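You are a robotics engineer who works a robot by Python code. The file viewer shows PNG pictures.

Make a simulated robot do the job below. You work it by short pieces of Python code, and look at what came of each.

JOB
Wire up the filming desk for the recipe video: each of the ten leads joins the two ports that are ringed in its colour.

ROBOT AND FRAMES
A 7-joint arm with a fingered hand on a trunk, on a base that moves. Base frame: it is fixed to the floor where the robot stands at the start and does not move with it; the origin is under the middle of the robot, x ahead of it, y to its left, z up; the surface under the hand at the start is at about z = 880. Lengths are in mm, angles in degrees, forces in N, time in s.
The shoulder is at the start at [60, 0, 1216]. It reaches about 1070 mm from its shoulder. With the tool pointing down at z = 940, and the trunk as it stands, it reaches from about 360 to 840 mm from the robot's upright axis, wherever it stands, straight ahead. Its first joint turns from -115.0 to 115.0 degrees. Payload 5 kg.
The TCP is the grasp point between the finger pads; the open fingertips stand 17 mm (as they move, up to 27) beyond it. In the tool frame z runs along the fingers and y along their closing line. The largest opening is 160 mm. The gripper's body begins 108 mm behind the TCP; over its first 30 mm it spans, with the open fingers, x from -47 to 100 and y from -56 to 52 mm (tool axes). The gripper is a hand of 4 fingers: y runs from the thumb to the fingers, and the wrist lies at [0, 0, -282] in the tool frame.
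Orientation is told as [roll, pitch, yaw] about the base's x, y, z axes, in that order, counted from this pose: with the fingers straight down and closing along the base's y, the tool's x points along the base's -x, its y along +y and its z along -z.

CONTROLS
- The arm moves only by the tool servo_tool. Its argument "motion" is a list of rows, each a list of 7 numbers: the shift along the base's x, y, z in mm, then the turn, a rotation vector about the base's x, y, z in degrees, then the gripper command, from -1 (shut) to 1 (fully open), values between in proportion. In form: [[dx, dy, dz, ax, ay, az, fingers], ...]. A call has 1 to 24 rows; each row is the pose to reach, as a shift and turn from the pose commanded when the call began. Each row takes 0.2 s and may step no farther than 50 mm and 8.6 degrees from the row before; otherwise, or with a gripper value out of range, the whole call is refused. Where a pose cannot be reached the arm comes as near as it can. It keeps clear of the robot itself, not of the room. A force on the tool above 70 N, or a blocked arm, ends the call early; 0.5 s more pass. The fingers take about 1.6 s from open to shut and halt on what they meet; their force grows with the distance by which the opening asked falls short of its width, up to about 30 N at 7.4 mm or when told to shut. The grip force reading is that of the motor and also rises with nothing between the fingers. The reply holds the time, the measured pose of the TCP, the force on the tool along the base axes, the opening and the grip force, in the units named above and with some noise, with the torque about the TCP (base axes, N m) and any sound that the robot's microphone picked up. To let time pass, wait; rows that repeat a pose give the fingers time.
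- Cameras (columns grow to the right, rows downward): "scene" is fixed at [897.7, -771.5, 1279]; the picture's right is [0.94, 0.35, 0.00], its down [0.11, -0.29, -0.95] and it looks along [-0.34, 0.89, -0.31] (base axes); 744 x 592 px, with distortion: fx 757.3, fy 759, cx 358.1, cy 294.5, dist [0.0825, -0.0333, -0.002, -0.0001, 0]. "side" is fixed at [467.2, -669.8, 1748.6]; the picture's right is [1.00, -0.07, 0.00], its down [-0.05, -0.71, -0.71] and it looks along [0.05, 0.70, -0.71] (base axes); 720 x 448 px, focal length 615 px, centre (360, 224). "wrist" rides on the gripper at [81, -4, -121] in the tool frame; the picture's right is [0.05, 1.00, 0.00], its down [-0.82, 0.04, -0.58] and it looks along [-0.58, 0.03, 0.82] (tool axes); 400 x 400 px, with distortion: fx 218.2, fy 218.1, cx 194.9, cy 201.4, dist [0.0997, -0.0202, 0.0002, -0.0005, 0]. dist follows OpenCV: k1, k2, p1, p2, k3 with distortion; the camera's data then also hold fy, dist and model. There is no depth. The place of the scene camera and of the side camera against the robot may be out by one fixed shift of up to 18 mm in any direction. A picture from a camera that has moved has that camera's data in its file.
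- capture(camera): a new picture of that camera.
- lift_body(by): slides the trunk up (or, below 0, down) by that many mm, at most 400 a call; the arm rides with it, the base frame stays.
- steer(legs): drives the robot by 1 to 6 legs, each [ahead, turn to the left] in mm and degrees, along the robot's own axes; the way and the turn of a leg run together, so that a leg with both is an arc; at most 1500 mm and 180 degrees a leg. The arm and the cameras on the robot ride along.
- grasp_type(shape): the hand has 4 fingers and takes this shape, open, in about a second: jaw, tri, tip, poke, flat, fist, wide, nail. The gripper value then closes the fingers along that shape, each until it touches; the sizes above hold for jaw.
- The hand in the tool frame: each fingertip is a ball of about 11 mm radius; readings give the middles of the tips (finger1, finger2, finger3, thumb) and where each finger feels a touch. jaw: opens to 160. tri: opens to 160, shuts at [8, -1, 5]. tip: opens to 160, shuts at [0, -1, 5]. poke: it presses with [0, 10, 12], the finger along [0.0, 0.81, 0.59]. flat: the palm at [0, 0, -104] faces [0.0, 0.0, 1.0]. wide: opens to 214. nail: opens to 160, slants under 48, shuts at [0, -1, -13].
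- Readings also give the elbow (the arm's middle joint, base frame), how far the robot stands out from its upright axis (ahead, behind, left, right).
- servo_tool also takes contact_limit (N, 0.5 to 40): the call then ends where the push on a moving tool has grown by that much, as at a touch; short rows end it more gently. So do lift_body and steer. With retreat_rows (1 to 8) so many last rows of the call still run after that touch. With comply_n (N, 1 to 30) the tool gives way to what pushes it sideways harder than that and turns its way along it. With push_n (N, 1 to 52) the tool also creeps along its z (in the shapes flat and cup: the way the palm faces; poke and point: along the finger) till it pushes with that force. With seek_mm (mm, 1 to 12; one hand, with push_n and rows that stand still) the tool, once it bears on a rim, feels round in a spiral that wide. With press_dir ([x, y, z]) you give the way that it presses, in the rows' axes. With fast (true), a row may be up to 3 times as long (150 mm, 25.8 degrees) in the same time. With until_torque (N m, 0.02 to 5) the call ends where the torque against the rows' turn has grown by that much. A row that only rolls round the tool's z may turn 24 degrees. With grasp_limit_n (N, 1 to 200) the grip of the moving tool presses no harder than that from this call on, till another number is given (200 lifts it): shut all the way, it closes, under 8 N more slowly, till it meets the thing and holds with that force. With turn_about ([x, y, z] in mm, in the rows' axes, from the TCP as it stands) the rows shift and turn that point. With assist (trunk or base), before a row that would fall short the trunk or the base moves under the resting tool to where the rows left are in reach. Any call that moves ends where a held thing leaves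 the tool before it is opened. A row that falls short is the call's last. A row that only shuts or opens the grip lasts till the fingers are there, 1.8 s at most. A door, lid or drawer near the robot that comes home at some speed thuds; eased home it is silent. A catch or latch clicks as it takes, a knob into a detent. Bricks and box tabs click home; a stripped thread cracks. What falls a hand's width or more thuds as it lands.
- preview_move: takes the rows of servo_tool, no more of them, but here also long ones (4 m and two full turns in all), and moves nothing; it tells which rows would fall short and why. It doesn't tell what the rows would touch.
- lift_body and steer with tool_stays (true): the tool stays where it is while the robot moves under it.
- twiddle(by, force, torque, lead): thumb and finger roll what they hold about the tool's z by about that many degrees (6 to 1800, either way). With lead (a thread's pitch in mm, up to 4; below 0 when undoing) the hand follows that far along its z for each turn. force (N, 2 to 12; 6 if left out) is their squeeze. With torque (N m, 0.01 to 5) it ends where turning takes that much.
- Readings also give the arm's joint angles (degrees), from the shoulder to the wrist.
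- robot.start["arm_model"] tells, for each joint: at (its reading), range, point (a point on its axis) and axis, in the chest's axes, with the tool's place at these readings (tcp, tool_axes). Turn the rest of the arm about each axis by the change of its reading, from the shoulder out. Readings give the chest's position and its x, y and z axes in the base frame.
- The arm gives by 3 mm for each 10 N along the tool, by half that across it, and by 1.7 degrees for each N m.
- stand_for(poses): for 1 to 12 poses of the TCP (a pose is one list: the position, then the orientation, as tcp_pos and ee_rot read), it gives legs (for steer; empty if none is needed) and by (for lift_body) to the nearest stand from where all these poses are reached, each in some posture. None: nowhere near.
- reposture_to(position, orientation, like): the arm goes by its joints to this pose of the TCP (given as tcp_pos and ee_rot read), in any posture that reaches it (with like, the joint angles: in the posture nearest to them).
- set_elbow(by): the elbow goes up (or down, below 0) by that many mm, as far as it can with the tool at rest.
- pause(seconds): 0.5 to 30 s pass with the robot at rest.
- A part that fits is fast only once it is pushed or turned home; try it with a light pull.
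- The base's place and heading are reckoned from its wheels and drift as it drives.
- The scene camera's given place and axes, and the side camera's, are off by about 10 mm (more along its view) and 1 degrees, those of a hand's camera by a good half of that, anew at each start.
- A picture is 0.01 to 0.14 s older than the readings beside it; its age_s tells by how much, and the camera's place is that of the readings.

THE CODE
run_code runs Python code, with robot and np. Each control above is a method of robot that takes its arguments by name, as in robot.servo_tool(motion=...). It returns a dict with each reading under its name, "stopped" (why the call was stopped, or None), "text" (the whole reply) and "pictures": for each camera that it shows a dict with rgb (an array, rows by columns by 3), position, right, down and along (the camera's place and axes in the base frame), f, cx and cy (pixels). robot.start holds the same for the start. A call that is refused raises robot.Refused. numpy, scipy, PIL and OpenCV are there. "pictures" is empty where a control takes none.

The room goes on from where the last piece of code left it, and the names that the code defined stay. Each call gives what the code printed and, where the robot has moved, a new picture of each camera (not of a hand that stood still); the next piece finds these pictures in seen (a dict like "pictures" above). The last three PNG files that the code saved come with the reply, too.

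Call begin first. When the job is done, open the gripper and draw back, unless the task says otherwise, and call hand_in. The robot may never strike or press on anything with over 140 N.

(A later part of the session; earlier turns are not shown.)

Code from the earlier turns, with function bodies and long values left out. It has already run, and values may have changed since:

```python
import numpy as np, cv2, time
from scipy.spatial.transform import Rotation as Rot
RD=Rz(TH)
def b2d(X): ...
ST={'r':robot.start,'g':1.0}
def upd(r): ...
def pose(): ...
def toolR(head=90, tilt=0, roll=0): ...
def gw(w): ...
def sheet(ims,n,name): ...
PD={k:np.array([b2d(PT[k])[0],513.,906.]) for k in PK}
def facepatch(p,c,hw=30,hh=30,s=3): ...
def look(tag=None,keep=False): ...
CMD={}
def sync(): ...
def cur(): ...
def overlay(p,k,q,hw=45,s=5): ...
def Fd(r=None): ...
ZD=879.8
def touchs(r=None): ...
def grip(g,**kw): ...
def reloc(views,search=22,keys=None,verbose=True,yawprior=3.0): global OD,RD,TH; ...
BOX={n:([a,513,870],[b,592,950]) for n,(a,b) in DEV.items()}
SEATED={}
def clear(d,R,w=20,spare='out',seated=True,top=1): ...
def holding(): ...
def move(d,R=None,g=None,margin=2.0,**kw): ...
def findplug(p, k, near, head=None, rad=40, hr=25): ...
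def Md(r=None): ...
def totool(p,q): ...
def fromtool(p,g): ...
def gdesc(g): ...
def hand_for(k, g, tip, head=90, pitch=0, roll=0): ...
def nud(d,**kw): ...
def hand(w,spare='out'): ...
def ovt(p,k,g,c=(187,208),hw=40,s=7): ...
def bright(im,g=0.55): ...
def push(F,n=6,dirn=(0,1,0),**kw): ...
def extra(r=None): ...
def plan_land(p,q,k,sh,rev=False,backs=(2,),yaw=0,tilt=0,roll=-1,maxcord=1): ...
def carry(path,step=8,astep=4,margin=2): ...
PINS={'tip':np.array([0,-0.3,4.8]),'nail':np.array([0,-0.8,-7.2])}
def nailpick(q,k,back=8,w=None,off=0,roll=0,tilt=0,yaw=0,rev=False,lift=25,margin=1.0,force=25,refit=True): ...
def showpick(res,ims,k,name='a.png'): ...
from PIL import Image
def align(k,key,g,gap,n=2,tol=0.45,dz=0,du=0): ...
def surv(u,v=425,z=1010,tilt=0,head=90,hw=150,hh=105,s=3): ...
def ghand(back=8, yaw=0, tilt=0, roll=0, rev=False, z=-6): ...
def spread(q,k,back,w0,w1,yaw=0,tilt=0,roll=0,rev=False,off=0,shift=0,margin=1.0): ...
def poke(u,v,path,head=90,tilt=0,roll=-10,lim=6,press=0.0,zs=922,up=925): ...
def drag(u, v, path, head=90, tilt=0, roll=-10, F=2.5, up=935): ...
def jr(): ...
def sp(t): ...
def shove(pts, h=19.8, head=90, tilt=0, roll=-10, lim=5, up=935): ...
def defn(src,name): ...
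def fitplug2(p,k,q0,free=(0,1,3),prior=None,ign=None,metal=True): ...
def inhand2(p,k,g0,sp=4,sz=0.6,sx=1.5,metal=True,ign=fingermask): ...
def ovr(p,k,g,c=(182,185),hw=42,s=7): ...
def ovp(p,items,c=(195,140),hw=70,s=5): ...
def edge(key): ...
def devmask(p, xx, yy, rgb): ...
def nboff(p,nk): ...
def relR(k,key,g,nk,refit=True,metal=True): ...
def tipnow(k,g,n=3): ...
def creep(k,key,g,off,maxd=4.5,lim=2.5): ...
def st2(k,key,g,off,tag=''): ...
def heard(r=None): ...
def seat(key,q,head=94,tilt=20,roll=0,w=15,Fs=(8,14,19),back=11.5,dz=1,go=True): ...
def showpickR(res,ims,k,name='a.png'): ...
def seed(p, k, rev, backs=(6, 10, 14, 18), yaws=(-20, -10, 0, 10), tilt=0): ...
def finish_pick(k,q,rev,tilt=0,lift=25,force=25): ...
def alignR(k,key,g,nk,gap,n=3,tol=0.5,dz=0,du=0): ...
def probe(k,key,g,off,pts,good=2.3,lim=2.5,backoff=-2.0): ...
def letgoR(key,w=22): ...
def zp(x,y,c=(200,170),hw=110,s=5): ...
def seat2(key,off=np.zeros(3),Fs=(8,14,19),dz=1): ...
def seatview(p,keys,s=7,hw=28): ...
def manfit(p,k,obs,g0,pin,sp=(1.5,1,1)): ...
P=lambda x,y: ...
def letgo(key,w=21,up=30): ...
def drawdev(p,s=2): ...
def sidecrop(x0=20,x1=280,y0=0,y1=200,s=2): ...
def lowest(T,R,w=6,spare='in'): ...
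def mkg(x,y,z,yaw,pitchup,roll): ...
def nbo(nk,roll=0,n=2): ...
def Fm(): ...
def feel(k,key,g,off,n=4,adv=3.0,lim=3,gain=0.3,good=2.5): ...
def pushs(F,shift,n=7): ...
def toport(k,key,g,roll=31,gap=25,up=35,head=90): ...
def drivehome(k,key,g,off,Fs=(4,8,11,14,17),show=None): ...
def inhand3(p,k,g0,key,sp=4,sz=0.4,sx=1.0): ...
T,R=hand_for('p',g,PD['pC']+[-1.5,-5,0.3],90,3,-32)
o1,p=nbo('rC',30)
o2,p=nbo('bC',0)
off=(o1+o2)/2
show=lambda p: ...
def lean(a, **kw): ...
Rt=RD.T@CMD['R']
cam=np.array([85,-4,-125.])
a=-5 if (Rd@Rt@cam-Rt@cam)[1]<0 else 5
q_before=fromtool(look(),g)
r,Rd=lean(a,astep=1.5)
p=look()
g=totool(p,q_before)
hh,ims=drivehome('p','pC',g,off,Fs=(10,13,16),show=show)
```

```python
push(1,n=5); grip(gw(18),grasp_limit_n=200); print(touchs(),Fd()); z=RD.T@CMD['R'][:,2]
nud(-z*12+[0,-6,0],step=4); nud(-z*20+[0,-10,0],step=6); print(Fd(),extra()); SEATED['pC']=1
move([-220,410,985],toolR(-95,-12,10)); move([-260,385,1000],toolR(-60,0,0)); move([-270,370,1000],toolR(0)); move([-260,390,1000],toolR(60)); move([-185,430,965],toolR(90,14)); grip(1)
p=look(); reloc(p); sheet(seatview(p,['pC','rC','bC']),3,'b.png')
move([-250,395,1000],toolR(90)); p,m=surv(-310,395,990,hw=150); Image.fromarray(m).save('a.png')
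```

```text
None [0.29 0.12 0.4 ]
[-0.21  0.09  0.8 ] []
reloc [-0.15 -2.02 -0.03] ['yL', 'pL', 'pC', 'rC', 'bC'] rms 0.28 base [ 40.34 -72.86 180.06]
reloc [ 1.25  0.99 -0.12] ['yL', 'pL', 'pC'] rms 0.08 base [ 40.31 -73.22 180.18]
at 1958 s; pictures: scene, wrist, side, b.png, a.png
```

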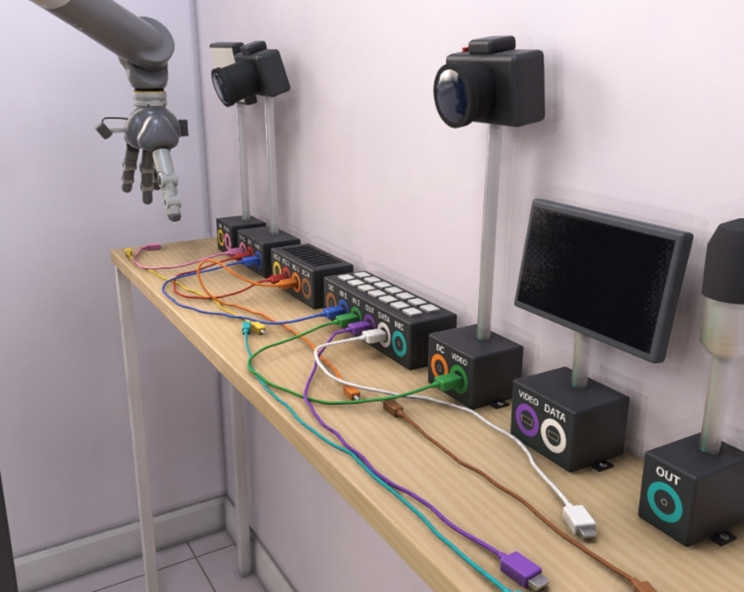

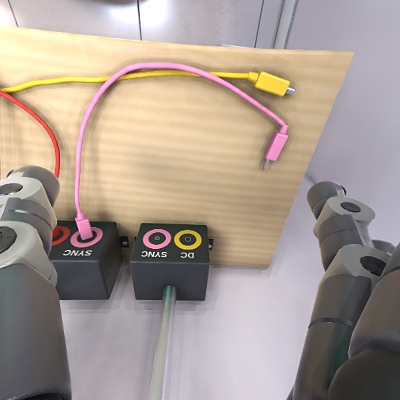

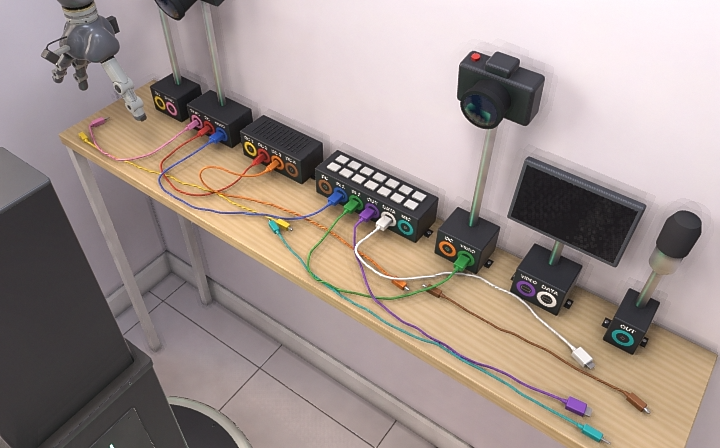

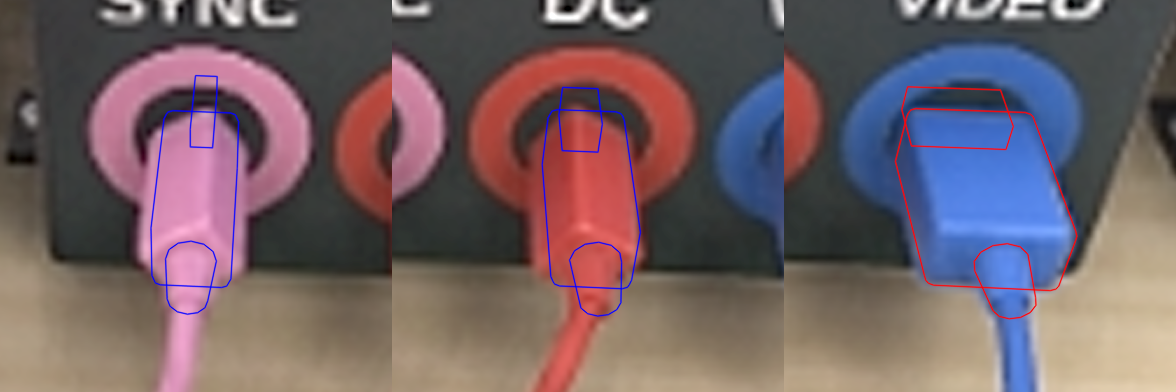

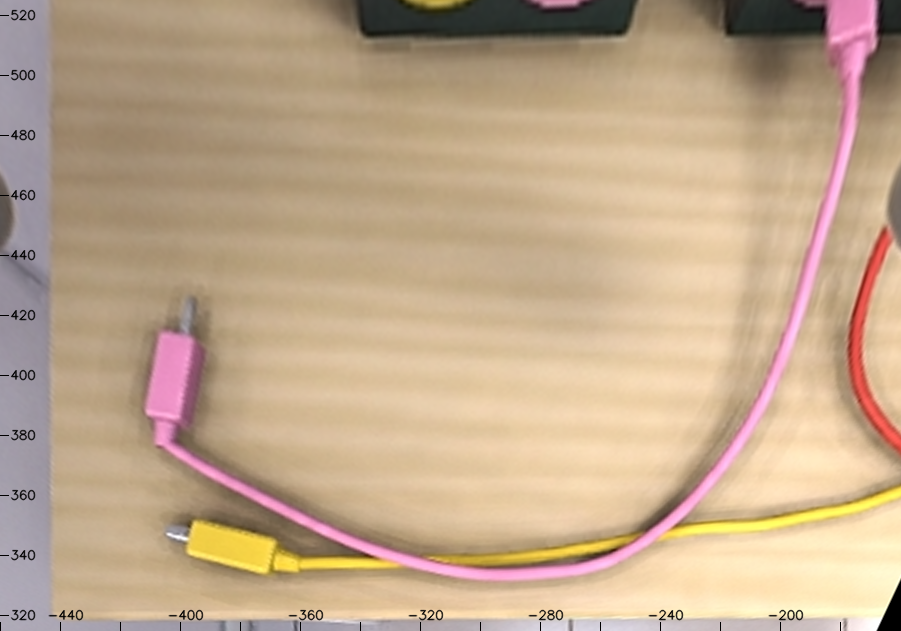

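```python
gg=ghand(9,0,13,0,False)
for roll in (0,5,10):
    T,R_=hand_for('p',gg,PD['pL']+[0,15,0],90,0,roll); print(roll,clear(T,R_,6,'in',top=4),lowest(T,R_))
qp,e,sc=findplug(p,'p',(-401,397),78,rad=20); print(qp,e)
L,im=plan_land(p,qp,'p','nail',False,(9,8),yaw=4,tilt=11,roll=1)
res,ims=nailpick(qp,'p',back=8.5,w=22,off=0,roll=1,tilt=11,yaw=4,rev=False,lift=25)
showpick(res,ims,'p')
```

```text
0 [(11.4, 'thumb', 'light'), (17.2, 'thumb', 'cam1'), (24.3, 'thumb', 'plugpC'), (30.5, 'palm', 'pole0')] (np.float64(7.4), 'f1')
5 [(11.4, 'thumb', 'light'), (16.4, 'thumb', 'cam1'), (20.6, 'thumb', 'plugpC'), (21.9, 'wrist', 'lens1')] (np.float64(16.1), 'f1')
10 [(3.2, 'wrist', 'lens1'), (11.4, 'thumb', 'light'), (15.8, 'thumb', 'cam1'), (16.0, 'thumb', 'plugpC')] (np.float64(22.8), 'thumb')
[-400.17  397.09  885.7    79.65    0.      0.  ] 0.20116208032343794
landing {'back': 9, 'w': 20.399999999999995, 'off': 0.0} cord gap 3.5 plug gap 0.0 swept [0. 0.] (119.9, 'palm', 'light')
refit [-0.14 -0.18] -1.4 0.23
down [-401.12  389.95  879.  ] F [0.29 0.12 2.8 ] tips [10.5  11.95 21.41 12.37] [None, None, None, -15.6]
shut 8.8 21.4 [None, [2.9, 6.3, -7.7], None, [0.5, -7.7, -10.5]]
on desk: centre(tool) [-6.94 -1.76 -5.4 ] yaw -2.6 pitchup -10.7 roll -1.6 0.26
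lifted : centre(tool) [-7.4  -1.9  -5.42] yaw -2.3 pitchup -10.7 roll -2.1 0.28 w 6.6 [None, [0.1, 4.9, -11.7], None, [0.1, -7.5, -13.1]]
at 1972 s; pictures: scene, wrist, side, a.png
```

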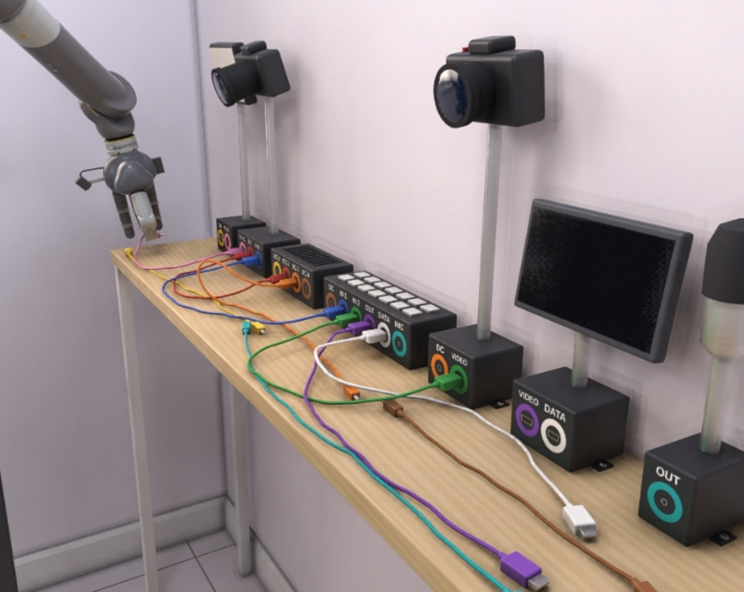

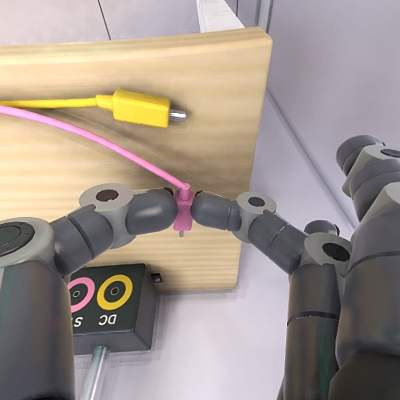

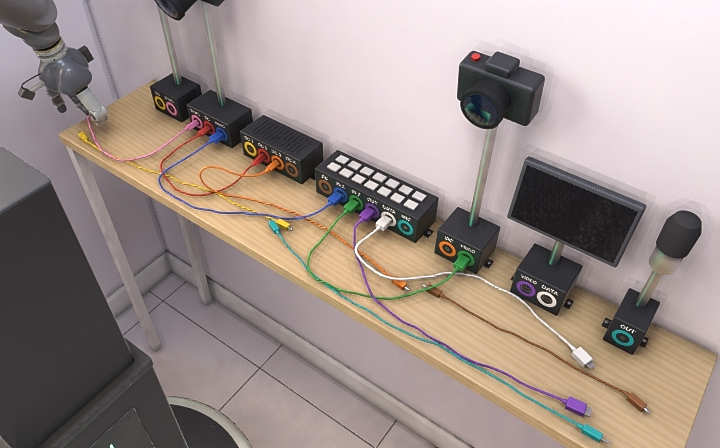

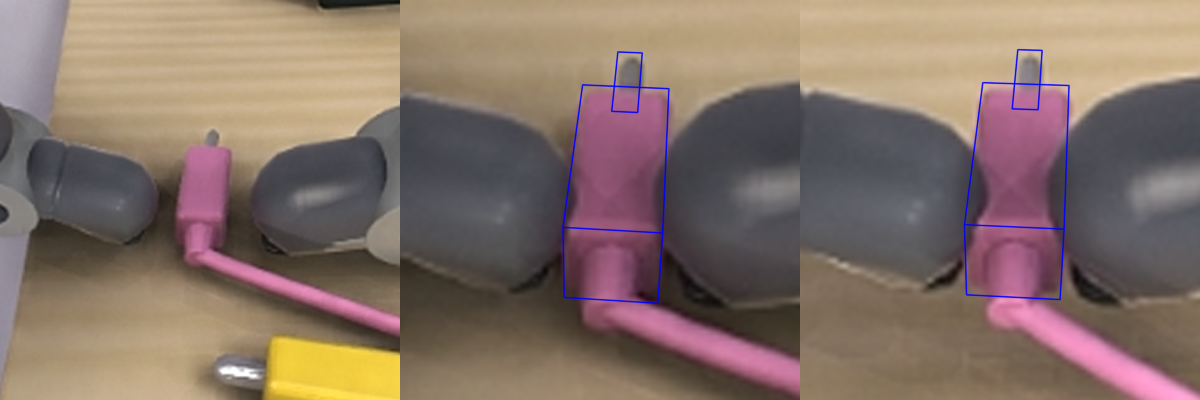

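```python
g=res[1]; T,R=hand_for('p',g,PD['pL']+[0,-25,0],90,0,4)
ok=carry([([-385,410,940],toolR(88,11,3)),([-300,435,950],R),(T+[0,0,20],R),(T,R)],step=10,astep=4); print(ok,jr(),Fd(),touchs(),ST['r']['grip_width'],ST['r']['finger_force'])
p=look(); reloc(p); g,qq,e=inhand3(p,'p',g,'pL',sp=3); print(gdesc(g),e,qq)
T,R=hand_for('p',g,PD['pL']+[0,-10,0],90,0,4); move(T,R,step=5); print(clear(T+[0,25,0],R,6,'in',top=3))
p,d=align('p','pL',g,5,dz=0.5)
sheet([bright(ovt(p,'p',g,hw=50,s=6),0.8),bright(cv2.resize(facepatch(p,PD['pL'],30,30,8),(600,600)),0.8)],2,'a.png')
```

```text
True ([350.0, -120.0], [58.9, 25.0, -5.9, 105.1, -6.4, 43.9, -80.5]) [0.9  0.64 0.3 ] [None, [-0.4, 5.1, -11.7], None, [-0.2, -6.3, -12.4]] 6.6 11.2
reloc: too few rings 1
centre(tool) [-7.62 -1.87 -5.77] yaw -1.7 pitchup -9.0 roll -2.7 0.23632516796644934 [-277.96  459.77  910.19   90.16    1.8     3.28]
[(6.5, 'wrist', 'lens1'), (8.6, 'thumb', 'light'), (11.1, 'thumb', 'cam1')]
  tip-port [ -1.13 -10.84   0.36] off None F [-0.41  0.17 -1.  ]
  tip-port [ 0.24 -4.7   0.41] off None F [-0.27  0.16  0.  ]
at 1979 s; pictures: scene, wrist, side, a.png
```

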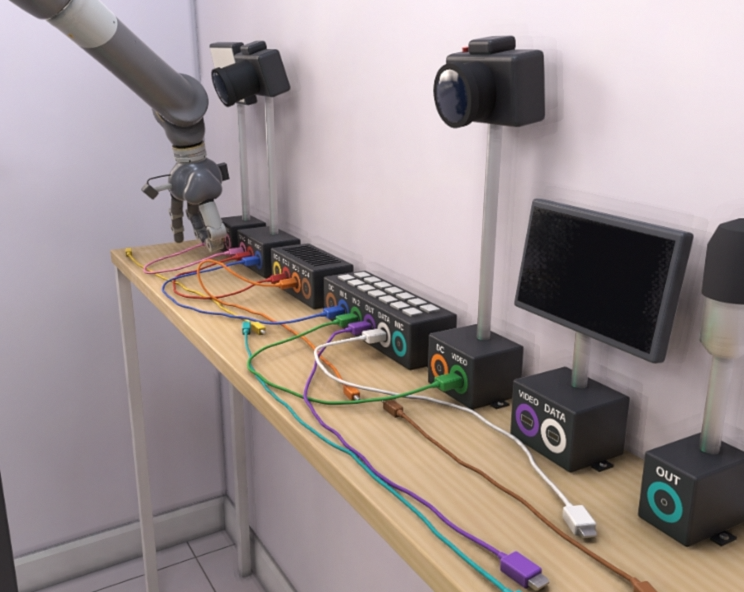

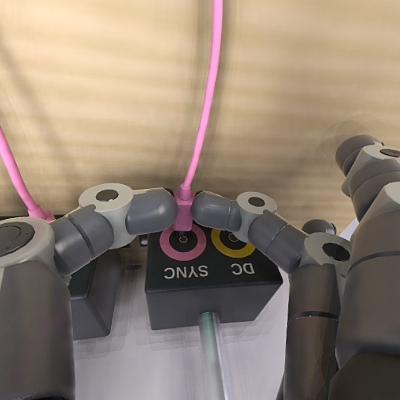

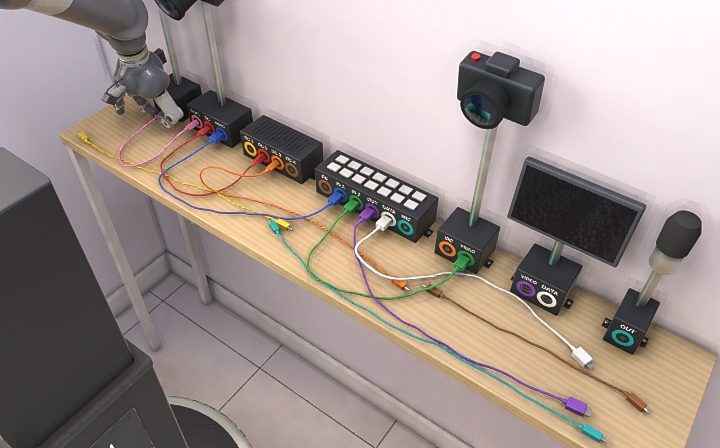

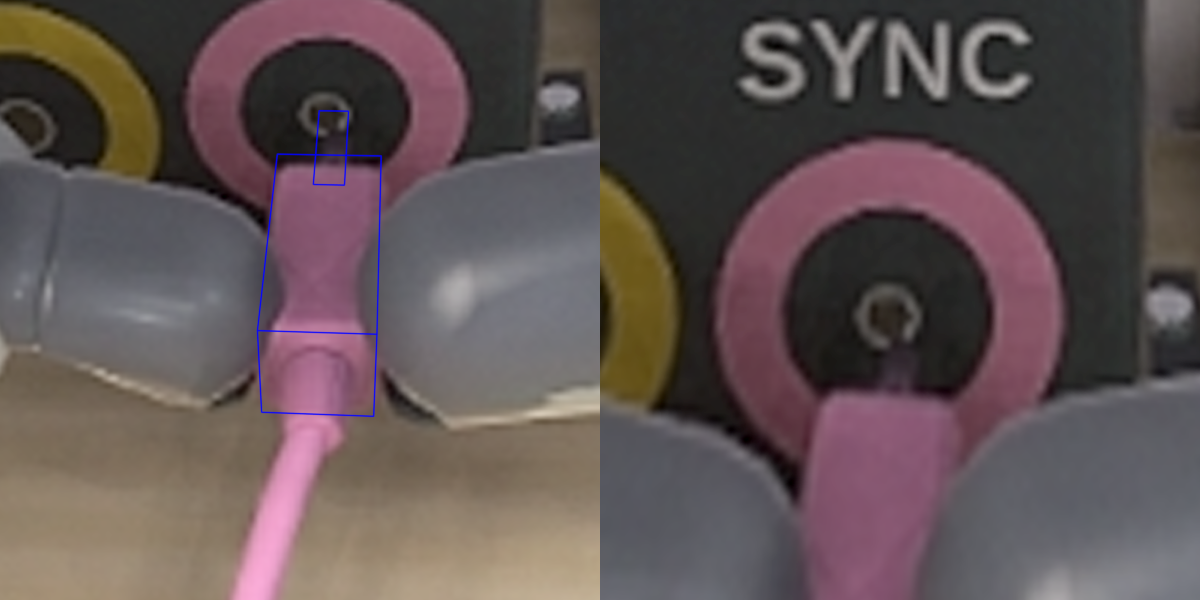

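```python
g=mkg(-7.4,-1.9,-5.4,-2.0,-11.3,-2.3); off=np.array([-1.2,-1.4,0])
T,R=hand_for('p',g,PD['pL']+off+[0,-5,0.4],90,0,3); move(T,R,step=3,margin=None)
t=probe('p','pL',g,off,[(0,0.4),(0,1.7),(0,-0.9)],good=2.0,backoff=-3)
p=look(); ims=[bright(ovt(p,'p',g,hw=40,s=5),0.8)]
if t is not None:
    hh,im2=drivehome('p','pL',g,off,Fs=(4,7),show=lambda p:bright(ovt(p,'p',g,hw=40,s=5),0.8)); ims+=im2
sheet(ims,3,'a.png')
```

```text
creep -> [0.61 4.31 0.5 ] free F [ 0.58 -1.74 -0.2 ] M [0.   0.01 0.  ] [1, 3] 10.7
  4 tip [0.47 6.23 0.68] F [ 1.11 -3.27  0.2 ] M [-0.01  0.02 -0.05] [1, 3] w 6.7 25.1 []
  7 tip [0.14 8.59 1.24] F [ 0.13 -5.04  1.2 ] M [ 0.07 -0.01  0.01] [1, 3] w 6.7 24.4 []
at 1987 s; pictures: scene, wrist, side, a.png
```

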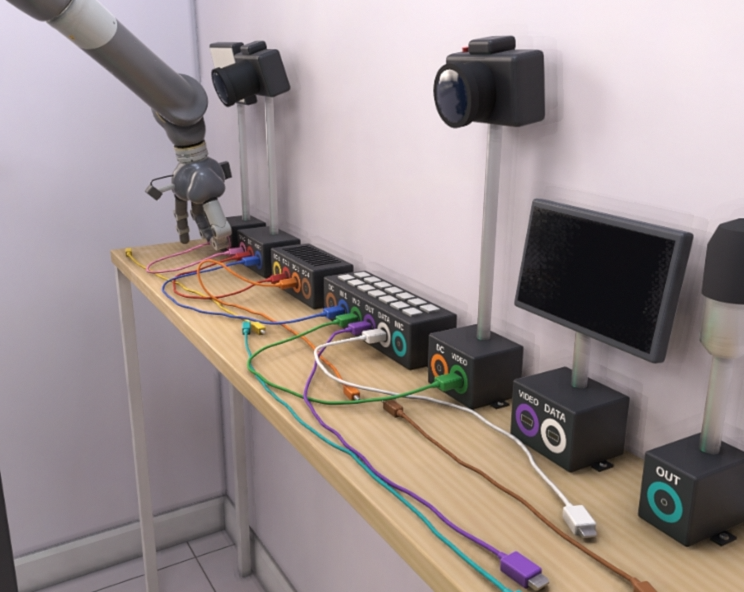

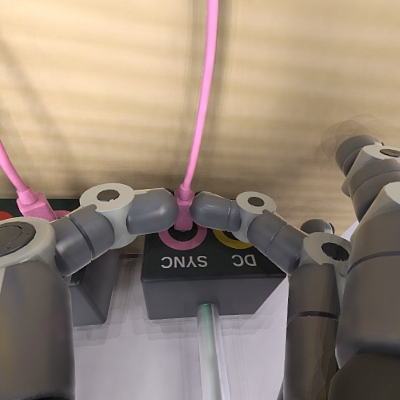

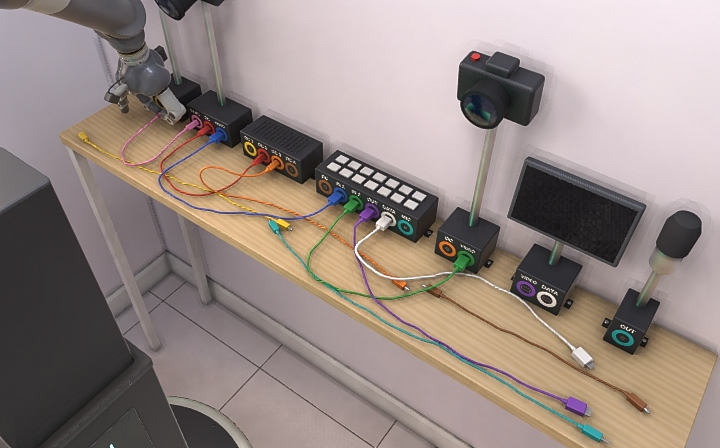

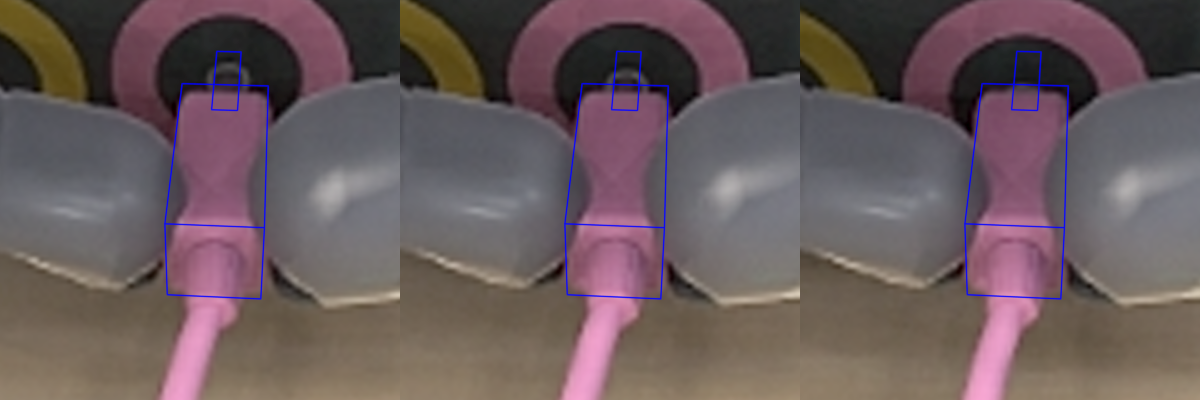

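```python
hh,ims=drivehome('p','pL',g,off,Fs=(10,13,16)); print(hh,clear(b2d(ST['r']['tcp_pos']),pose()[1],6,'in',top=2))
if hh:
    push(13,n=3); letgo('pL',w=19,up=30)
    move([-290,430,965],toolR(90,10,0)); grip(1); p=look(); reloc(p); sheet(seatview(p,['pL']),1,'b.png')
    p,m=surv(-320,385,985,hw=140); Image.fromarray(m).save('a.png')
```

```text
10 tip [-0.18  9.8   0.46] F [ 0.83 -9.2   0.2 ] M [ 0.12  0.03 -0.02] [1, 3] w 6.7 24.9 []
  13 tip [-0.1  13.76  1.58] F [ 0.42 -8.89  0.5 ] M [ 0.09  0.01 -0.05] [1, 3] w 6.7 24.8 []
  16 tip [ 0.21 15.44  1.12] F [ -0.29 -13.87  -0.6 ] M [ 0.14 -0.01 -0.1 ] [1, 3] w 6.7 25.7 ['heard: snap']
True [(10.0, 'thumb', 'light'), (14.2, 'thumb', 'cam1')]
eased [-2.83  0.06 -1.2 ]
None [-0.14  1.07 -0.4 ] []
[-0.28 -0.9   0.3 ] []
reloc [-0.57 -0.97  0.19] ['yL', 'pL', 'pC'] rms 0.17 base [ 38.98 -73.22 180.  ]
reloc [-0.69 -0.01 -0.04] ['yL', 'pL', 'pC'] rms 0.13 base [ 40.03 -73.03 180.03]
at 2000 s; pictures: scene, wrist, side, b.png, a.png
```

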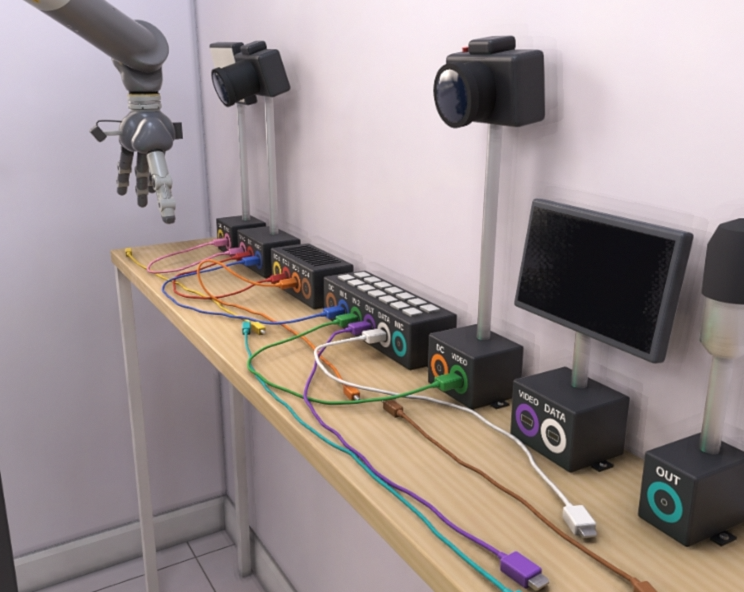

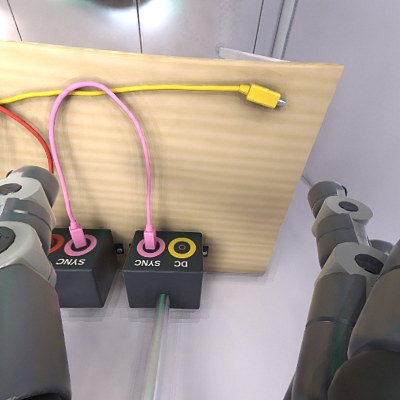

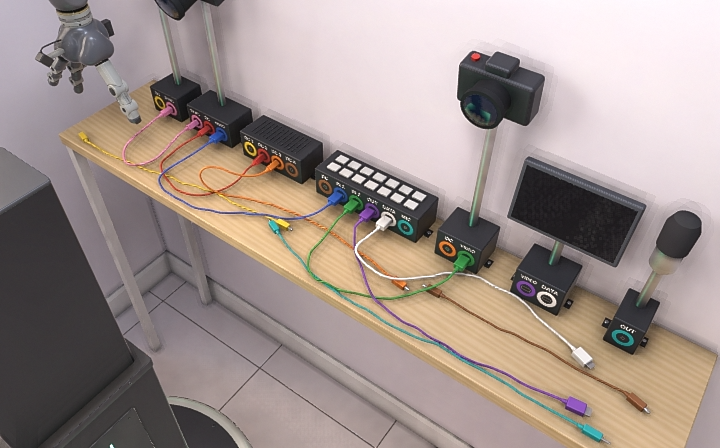

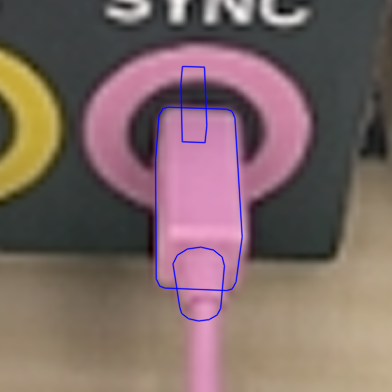

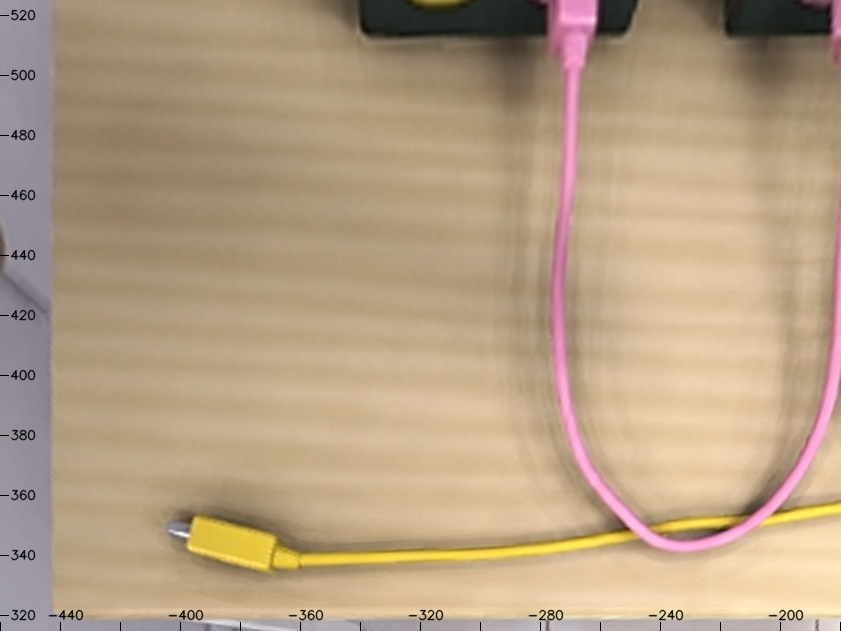

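```python
def clear2(T,R,w=6,top=4):
    # like clear, with the true resting place of the spare fingers and the strain reliefs of seated plugs
    N,C,Rr=hand(w,'in'); C=C.copy(); Rr=Rr.copy().astype(float)
    for i,n in enumerate(N):
        if n in('f1','f3') and abs(C[i,2])<1e-6 and abs(C[i,1]-98)<1e-6: C[i,1]=94.5; C[i,2]=4.5; Rr[i]=10.5
    Cw=np.asarray(T)+C@(RD.T@R).T; B=dict(BOX); res=[]
    for k in SEATED:
        hw=9.2 if k[0] in 'bgvw' else 7.5; hh=6 if k[0] in 'bgvw' else 7.5; u=PD[k][0]
        B['plug'+k]=([u-hw,485,909.8-hh],[u+hw,513,909.8+hh]); B['sr'+k]=([u-3,477,906.5],[u+3,486,913])
    B['desk']=([-443,320,800],[912,597,ZD])
    for n,(lo,hi) in B.items():
        dd=np.linalg.norm(np.maximum(np.maximum(np.array(lo)-Cw,Cw-np.array(hi)),0),axis=1)-Rr
        i=dd.argmin(); res.append((round(float(dd[i]),1),N[i],n))
    res.sort(); return res[:top]
for tilt in (-14,-20):
  for hd,roll in((84,-8),(84,-15),(90,-33),(95,-33),(97,-33)):
    gg=mkg(10,-1.8,-4.6,180,tilt,0); o=[]
    for dep in (0,5,9.5):
        T,R_=hand_for('y',gg,PD['yP']+[0,dep,0],hd,0,roll); o.append(clear2(T,R_,6,2))
    print(tilt,hd,roll,o)
gg=mkg(9,-1.8,-4.6,180,-14,0); T,R_=hand_for('y',gg,PD['yL']+[0,9.5,0],90,0,-30); print(clear2(T,R_))
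```

```text
-14 84 -8 [[(0.7, 'f1', 'power'), (1.4, 'f1', 'plugoP')], [(-4.3, 'f1', 'power'), (-1.1, 'finger', 'plugrP')], [(-8.8, 'f1', 'power'), (-2.6, 'finger', 'plugrP')]]
-14 84 -15 [[(-5.4, 'wrist', 'lens1'), (0.5, 'f1', 'power')], [(-10.1, 'wrist', 'lens1'), (-4.5, 'f1', 'power')], [(-14.3, 'wrist', 'lens1'), (-9.0, 'f1', 'power')]]
-14 90 -33 [[(-1.5, 'f1', 'power'), (-0.1, 'thumb', 'srbC')], [(-2.4, 'thumb', 'srbC'), (-2.2, 'thumb', 'plugbC')], [(-6.1, 'thumb', 'plugbC'), (-3.0, 'thumb', 'srbC')]]
-14 95 -33 [[(-1.6, 'f1', 'power'), (6.5, 'thumb', 'desk')], [(-1.6, 'f1', 'power'), (3.6, 'thumb', 'srbC')], [(-1.6, 'f1', 'power'), (1.0, 'thumb', 'plugbC')]]
-14 97 -33 [[(-1.6, 'f1', 'power'), (6.0, 'finger', 'plugrP')], [(-1.6, 'f1', 'power'), (5.3, 'finger', 'plugrP')], [(-1.6, 'f1', 'power'), (3.9, 'thumb', 'plugbC')]]
-20 84 -8 [[(0.4, 'f1', 'power'), (1.7, 'f1', 'plugoP')], [(-4.6, 'f1', 'power'), (-1.3, 'finger', 'plugrP')], [(-9.1, 'f1', 'power'), (-3.5, 'finger', 'plugrP')]]
-20 84 -15 [[(0.2, 'f1', 'power'), (4.7, 'finger', 'plugrP')], [(-4.8, 'f1', 'power'), (1.6, 'finger', 'plugrP')], [(-9.3, 'f1', 'power'), (0.1, 'finger', 'plugrP')]]
-20 90 -33 [[(0.4, 'f1', 'power'), (3.3, 'thumb', 'srbC')], [(0.0, 'thumb', 'srbC'), (0.3, 'f1', 'power')], [(-1.9, 'thumb', 'srbC'), (-1.8, 'thumb', 'plugbC')]]
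-20 95 -33 [[(0.3, 'f1', 'power'), (5.2, 'thumb', 'desk')], [(0.3, 'f1', 'power'), (4.9, 'finger', 'plugrP')], [(0.3, 'f1', 'power'), (4.5, 'thumb', 'srbC')]]
-20 97 -33 [[(0.3, 'f1', 'power'), (5.0, 'finger', 'plugrP')], [(0.3, 'f1', 'power'), (4.0, 'finger', 'plugrP')], [(0.3, 'f1', 'power'), (4.0, 'finger', 'plugrP')]]
[(3.1, 'f1', 'cam1'), (7.5, 'finger', 'plugpL'), (8.7, 'thumb', 'desk'), (12.1, 'thumb', 'light')]
at 2000 s; pictures: none, as the robot has not moved
```

```python
qy,e,sc=findplug(p,'y',(-383,343),168,rad=20); print(qy,e)
grip(gw(21),grasp_limit_n=200); move([-370,350,985],toolR(45)); move([-373,345,945],toolR(-8,-14,3)); print(jr())
res,ims=nailpick(qy,'y',back=10,w=21,off=1,roll=3,tilt=-14,yaw=3,rev=True,lift=22)
showpickR(res,ims,'y')
```

```text
[-380.25  343.    885.7   165.39    0.      0.  ] 0.14095368036899666
([250.0, -240.0], [35.2, 17.9, -21.3, 110.5, 8.9, 49.8, 14.9])
refit [1.15 0.23] 0.5 0.16
down [-371.17  342.9   880.5 ] F [-0.13  0.15  3.4 ] tips [29.63 13.84 13.86 13.41] [None, None, None, -18.9]
shut 7.9 21.6 [None, [0.7, 4.4, -12.1], [-32.7, 118.7, -0.4], [-0.8, -6.8, -12.9]]
on desk: centre(tool) [ 9.53 -2.51 -3.44] yaw -178.6 pitchup -14.1 roll 3.6 0.22
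lifted : centre(tool) [ 9.95 -2.12 -3.38] yaw -178.4 pitchup -15.0 roll 6.6 0.15 w 6.0 [None, [0.4, 4.4, -11.9], None, [-0.2, -6.6, -11.6]]
at 2019 s; pictures: scene, wrist, side, a.png
```

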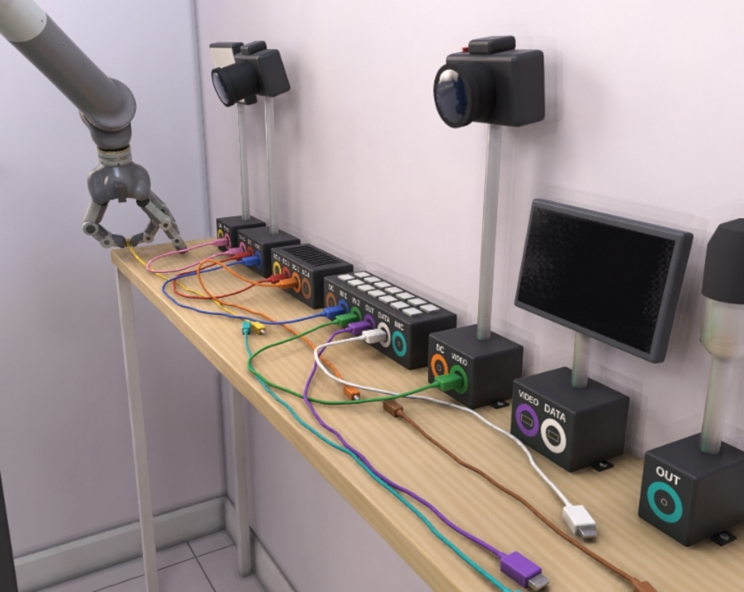

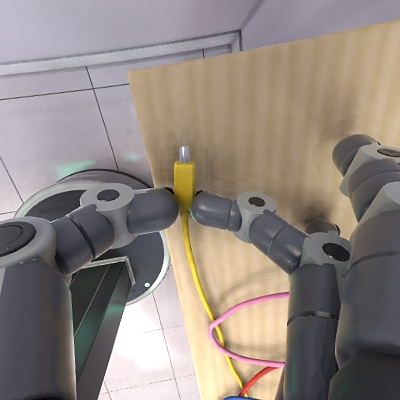

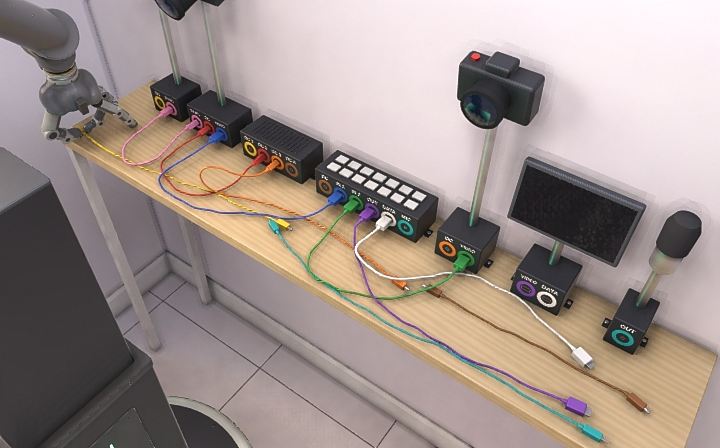

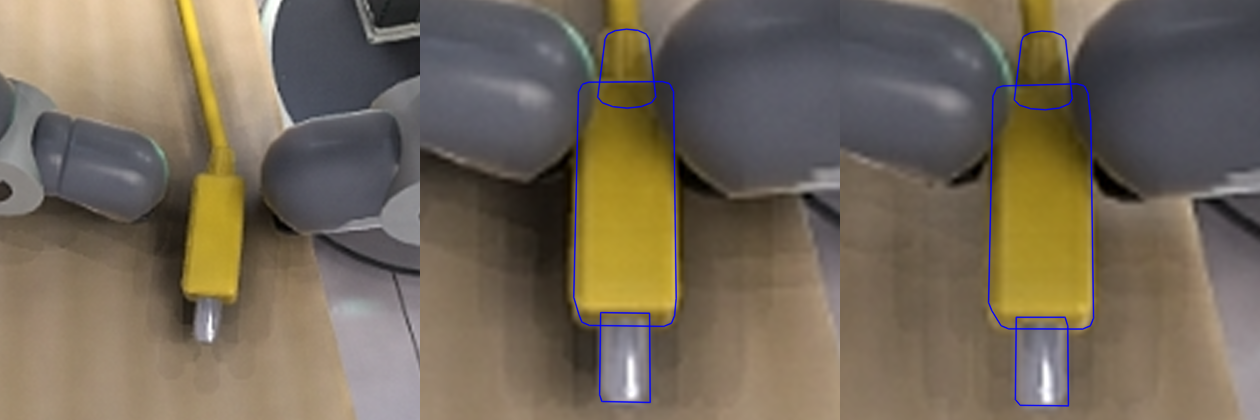

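```python
g=mkg(9.9,-2.2,-3.5,-178.5,-14.6,4.5); R=toolR(0,-14,3); ims=[]
for d in([-450,345,912],[-458,335,1010],[-458,335,1110],[-455,340,1190]):
    r=move(d,R,step=10,contact_limit=3); print(d,Fd(),ST['r']['grip_width'],r['stopped']); ims.append(sidecrop(40,340,60,260))
    if r['stopped'] or not holding(): break
sheet(ims,2,'a.png'); print(jr())
```

```text
[-450, 345, 912] [ 0.35 -0.1   0.9 ] 6.0 None
[-458, 335, 1010] [-0.21  0.09  0.3 ] 6.0 None
[-458, 335, 1110] [0.51 0.17 0.1 ] 6.0 None
[-455, 340, 1190] [ 0.26  0.62 -0.5 ] 6.0 None
([240.0, -190.0], [31.0, 17.3, -21.5, 73.7, -12.8, 94.5, 9.0])
at 2035 s; pictures: scene, wrist, side, a.png
```

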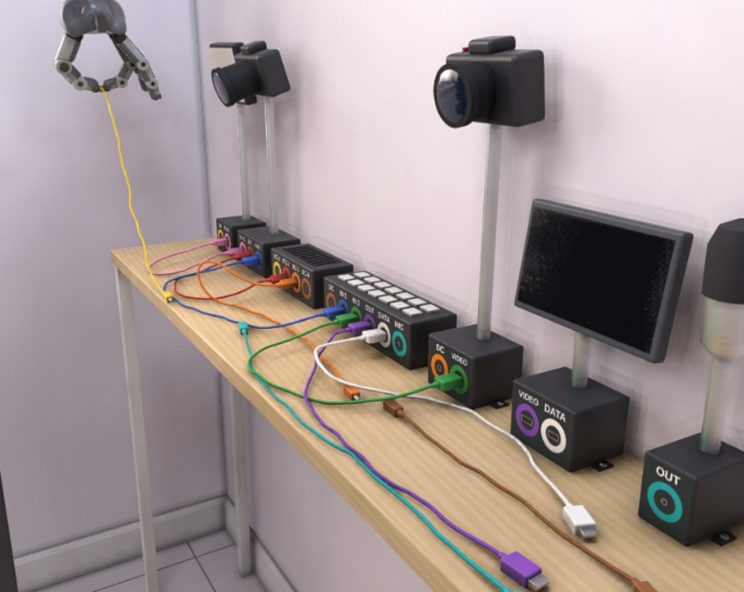

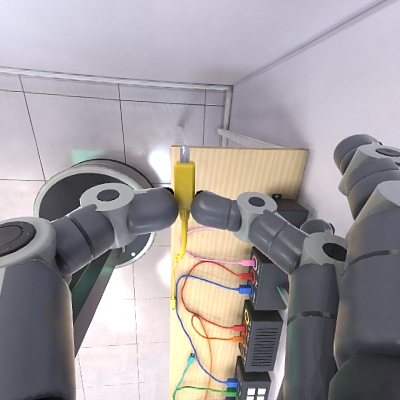

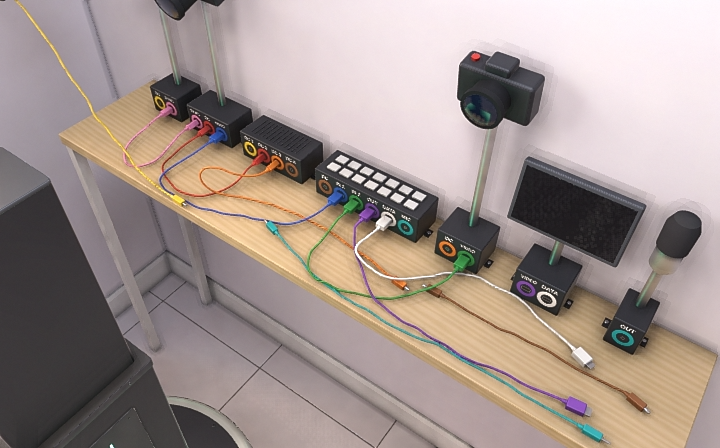

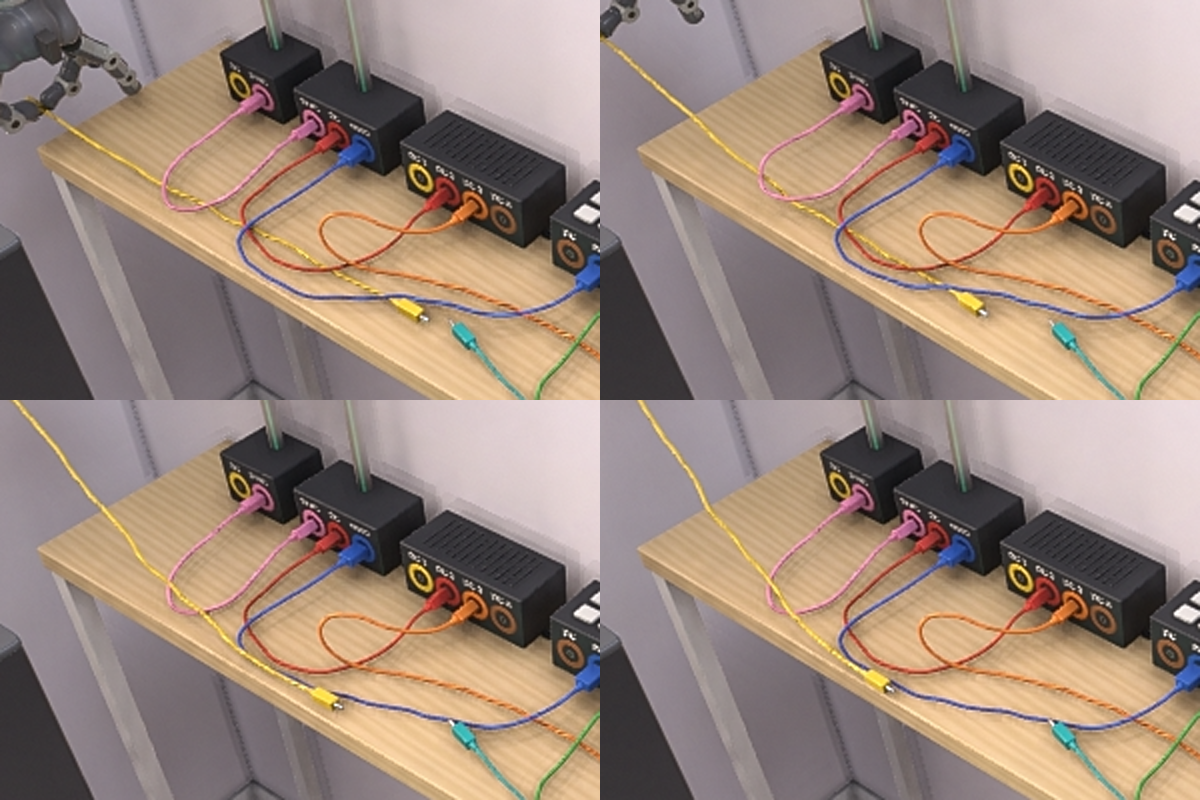

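```python
move([-380,365,1215],R,step=10)
r=upd(robot.lift_body(by=230)); sync(); print(cur(),jr())
z=cur()[2]
move([-340,400,z],toolR(-60,-14,2),step=8,astep=4); move([-335,430,z],toolR(-145,-14,2),step=8,astep=4); r=move([-335,470,z-10],step=6); print(jr())
upd(robot.pause(seconds=5)); p=look(); Image.fromarray(drawdev(p)).save('b.png'); sheet([sidecrop(s=3)],1,'a.png')
```

```text
[-378.18  364.98 1443.9 ] (None, [37.1, 13.1, -22.7, 75.7, -14.7, 99.0, 0.0])
([90.0, -300.0], [35.6, 40.7, -45.4, 41.4, -34.0, 131.8, 117.3])
at 2057 s; pictures: scene, wrist, side, b.png, a.png
```

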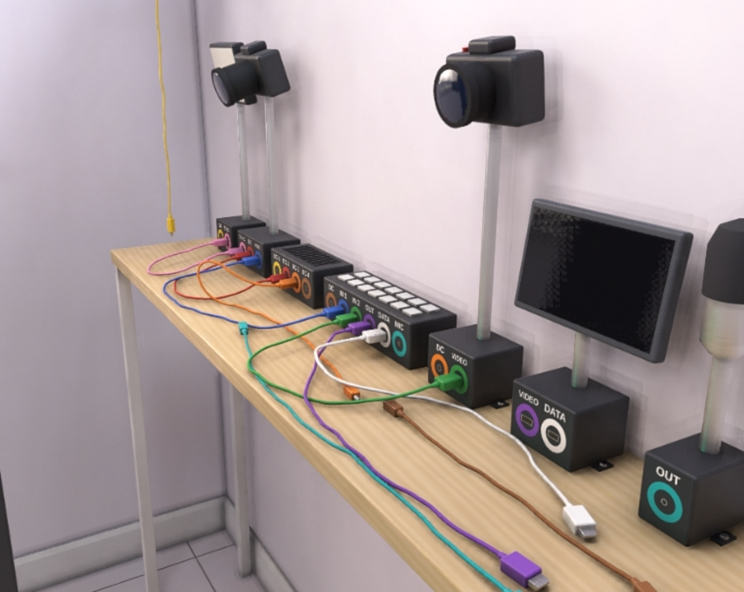

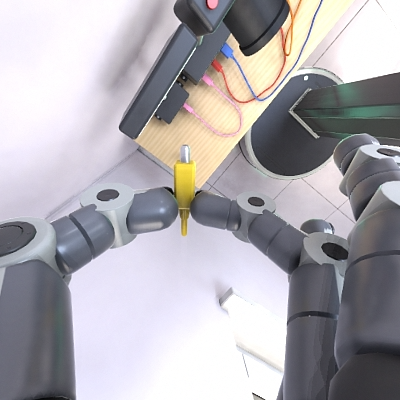

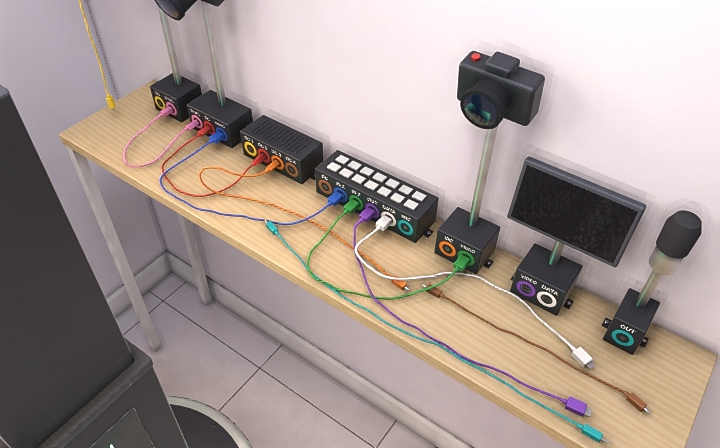

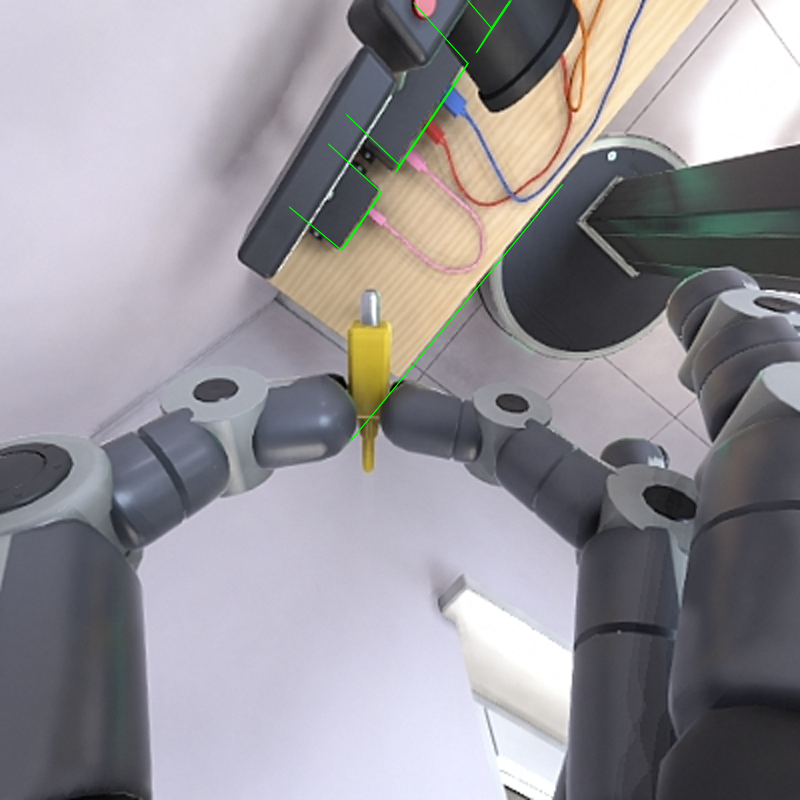

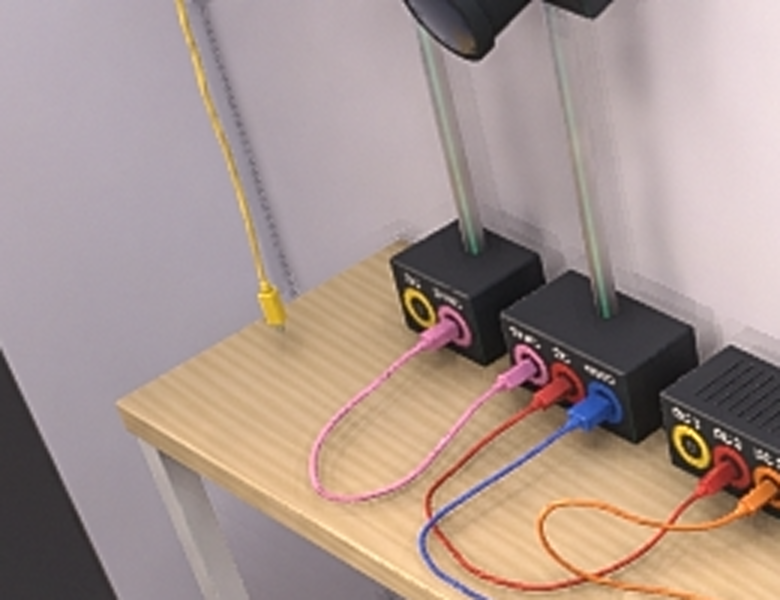

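```python
R=toolR(-145,-14,2); ims=[]
P_=([-335,478,1408],[-280,470,1385],[-210,440,1335],[-150,385,1265],[-90,372,1180])
for d in P_: print(clear(d,R,6,'in'))
for i,d in enumerate(P_):
    r=move(d,R,step=8)
    if i: ims.append(sidecrop())
    if i==2: r=upd(robot.lift_body(by=-60,tool_stays=True)); sync()
sheet(ims,2,'a.png'); print(jr())
```

```text
(59.7, 'cam', 'wall')
(67.7, 'cam', 'wall')
(78.1, 'thumb', 'lightp')
(53.5, 'thumb', 'lens1')
(41.8, 'thumb', 'lens1')
([150.0, -320.0], [22.0, 8.4, -53.6, 115.8, -26.6, 66.3, 145.9])
at 2071 s; pictures: scene, wrist, side, a.png
```

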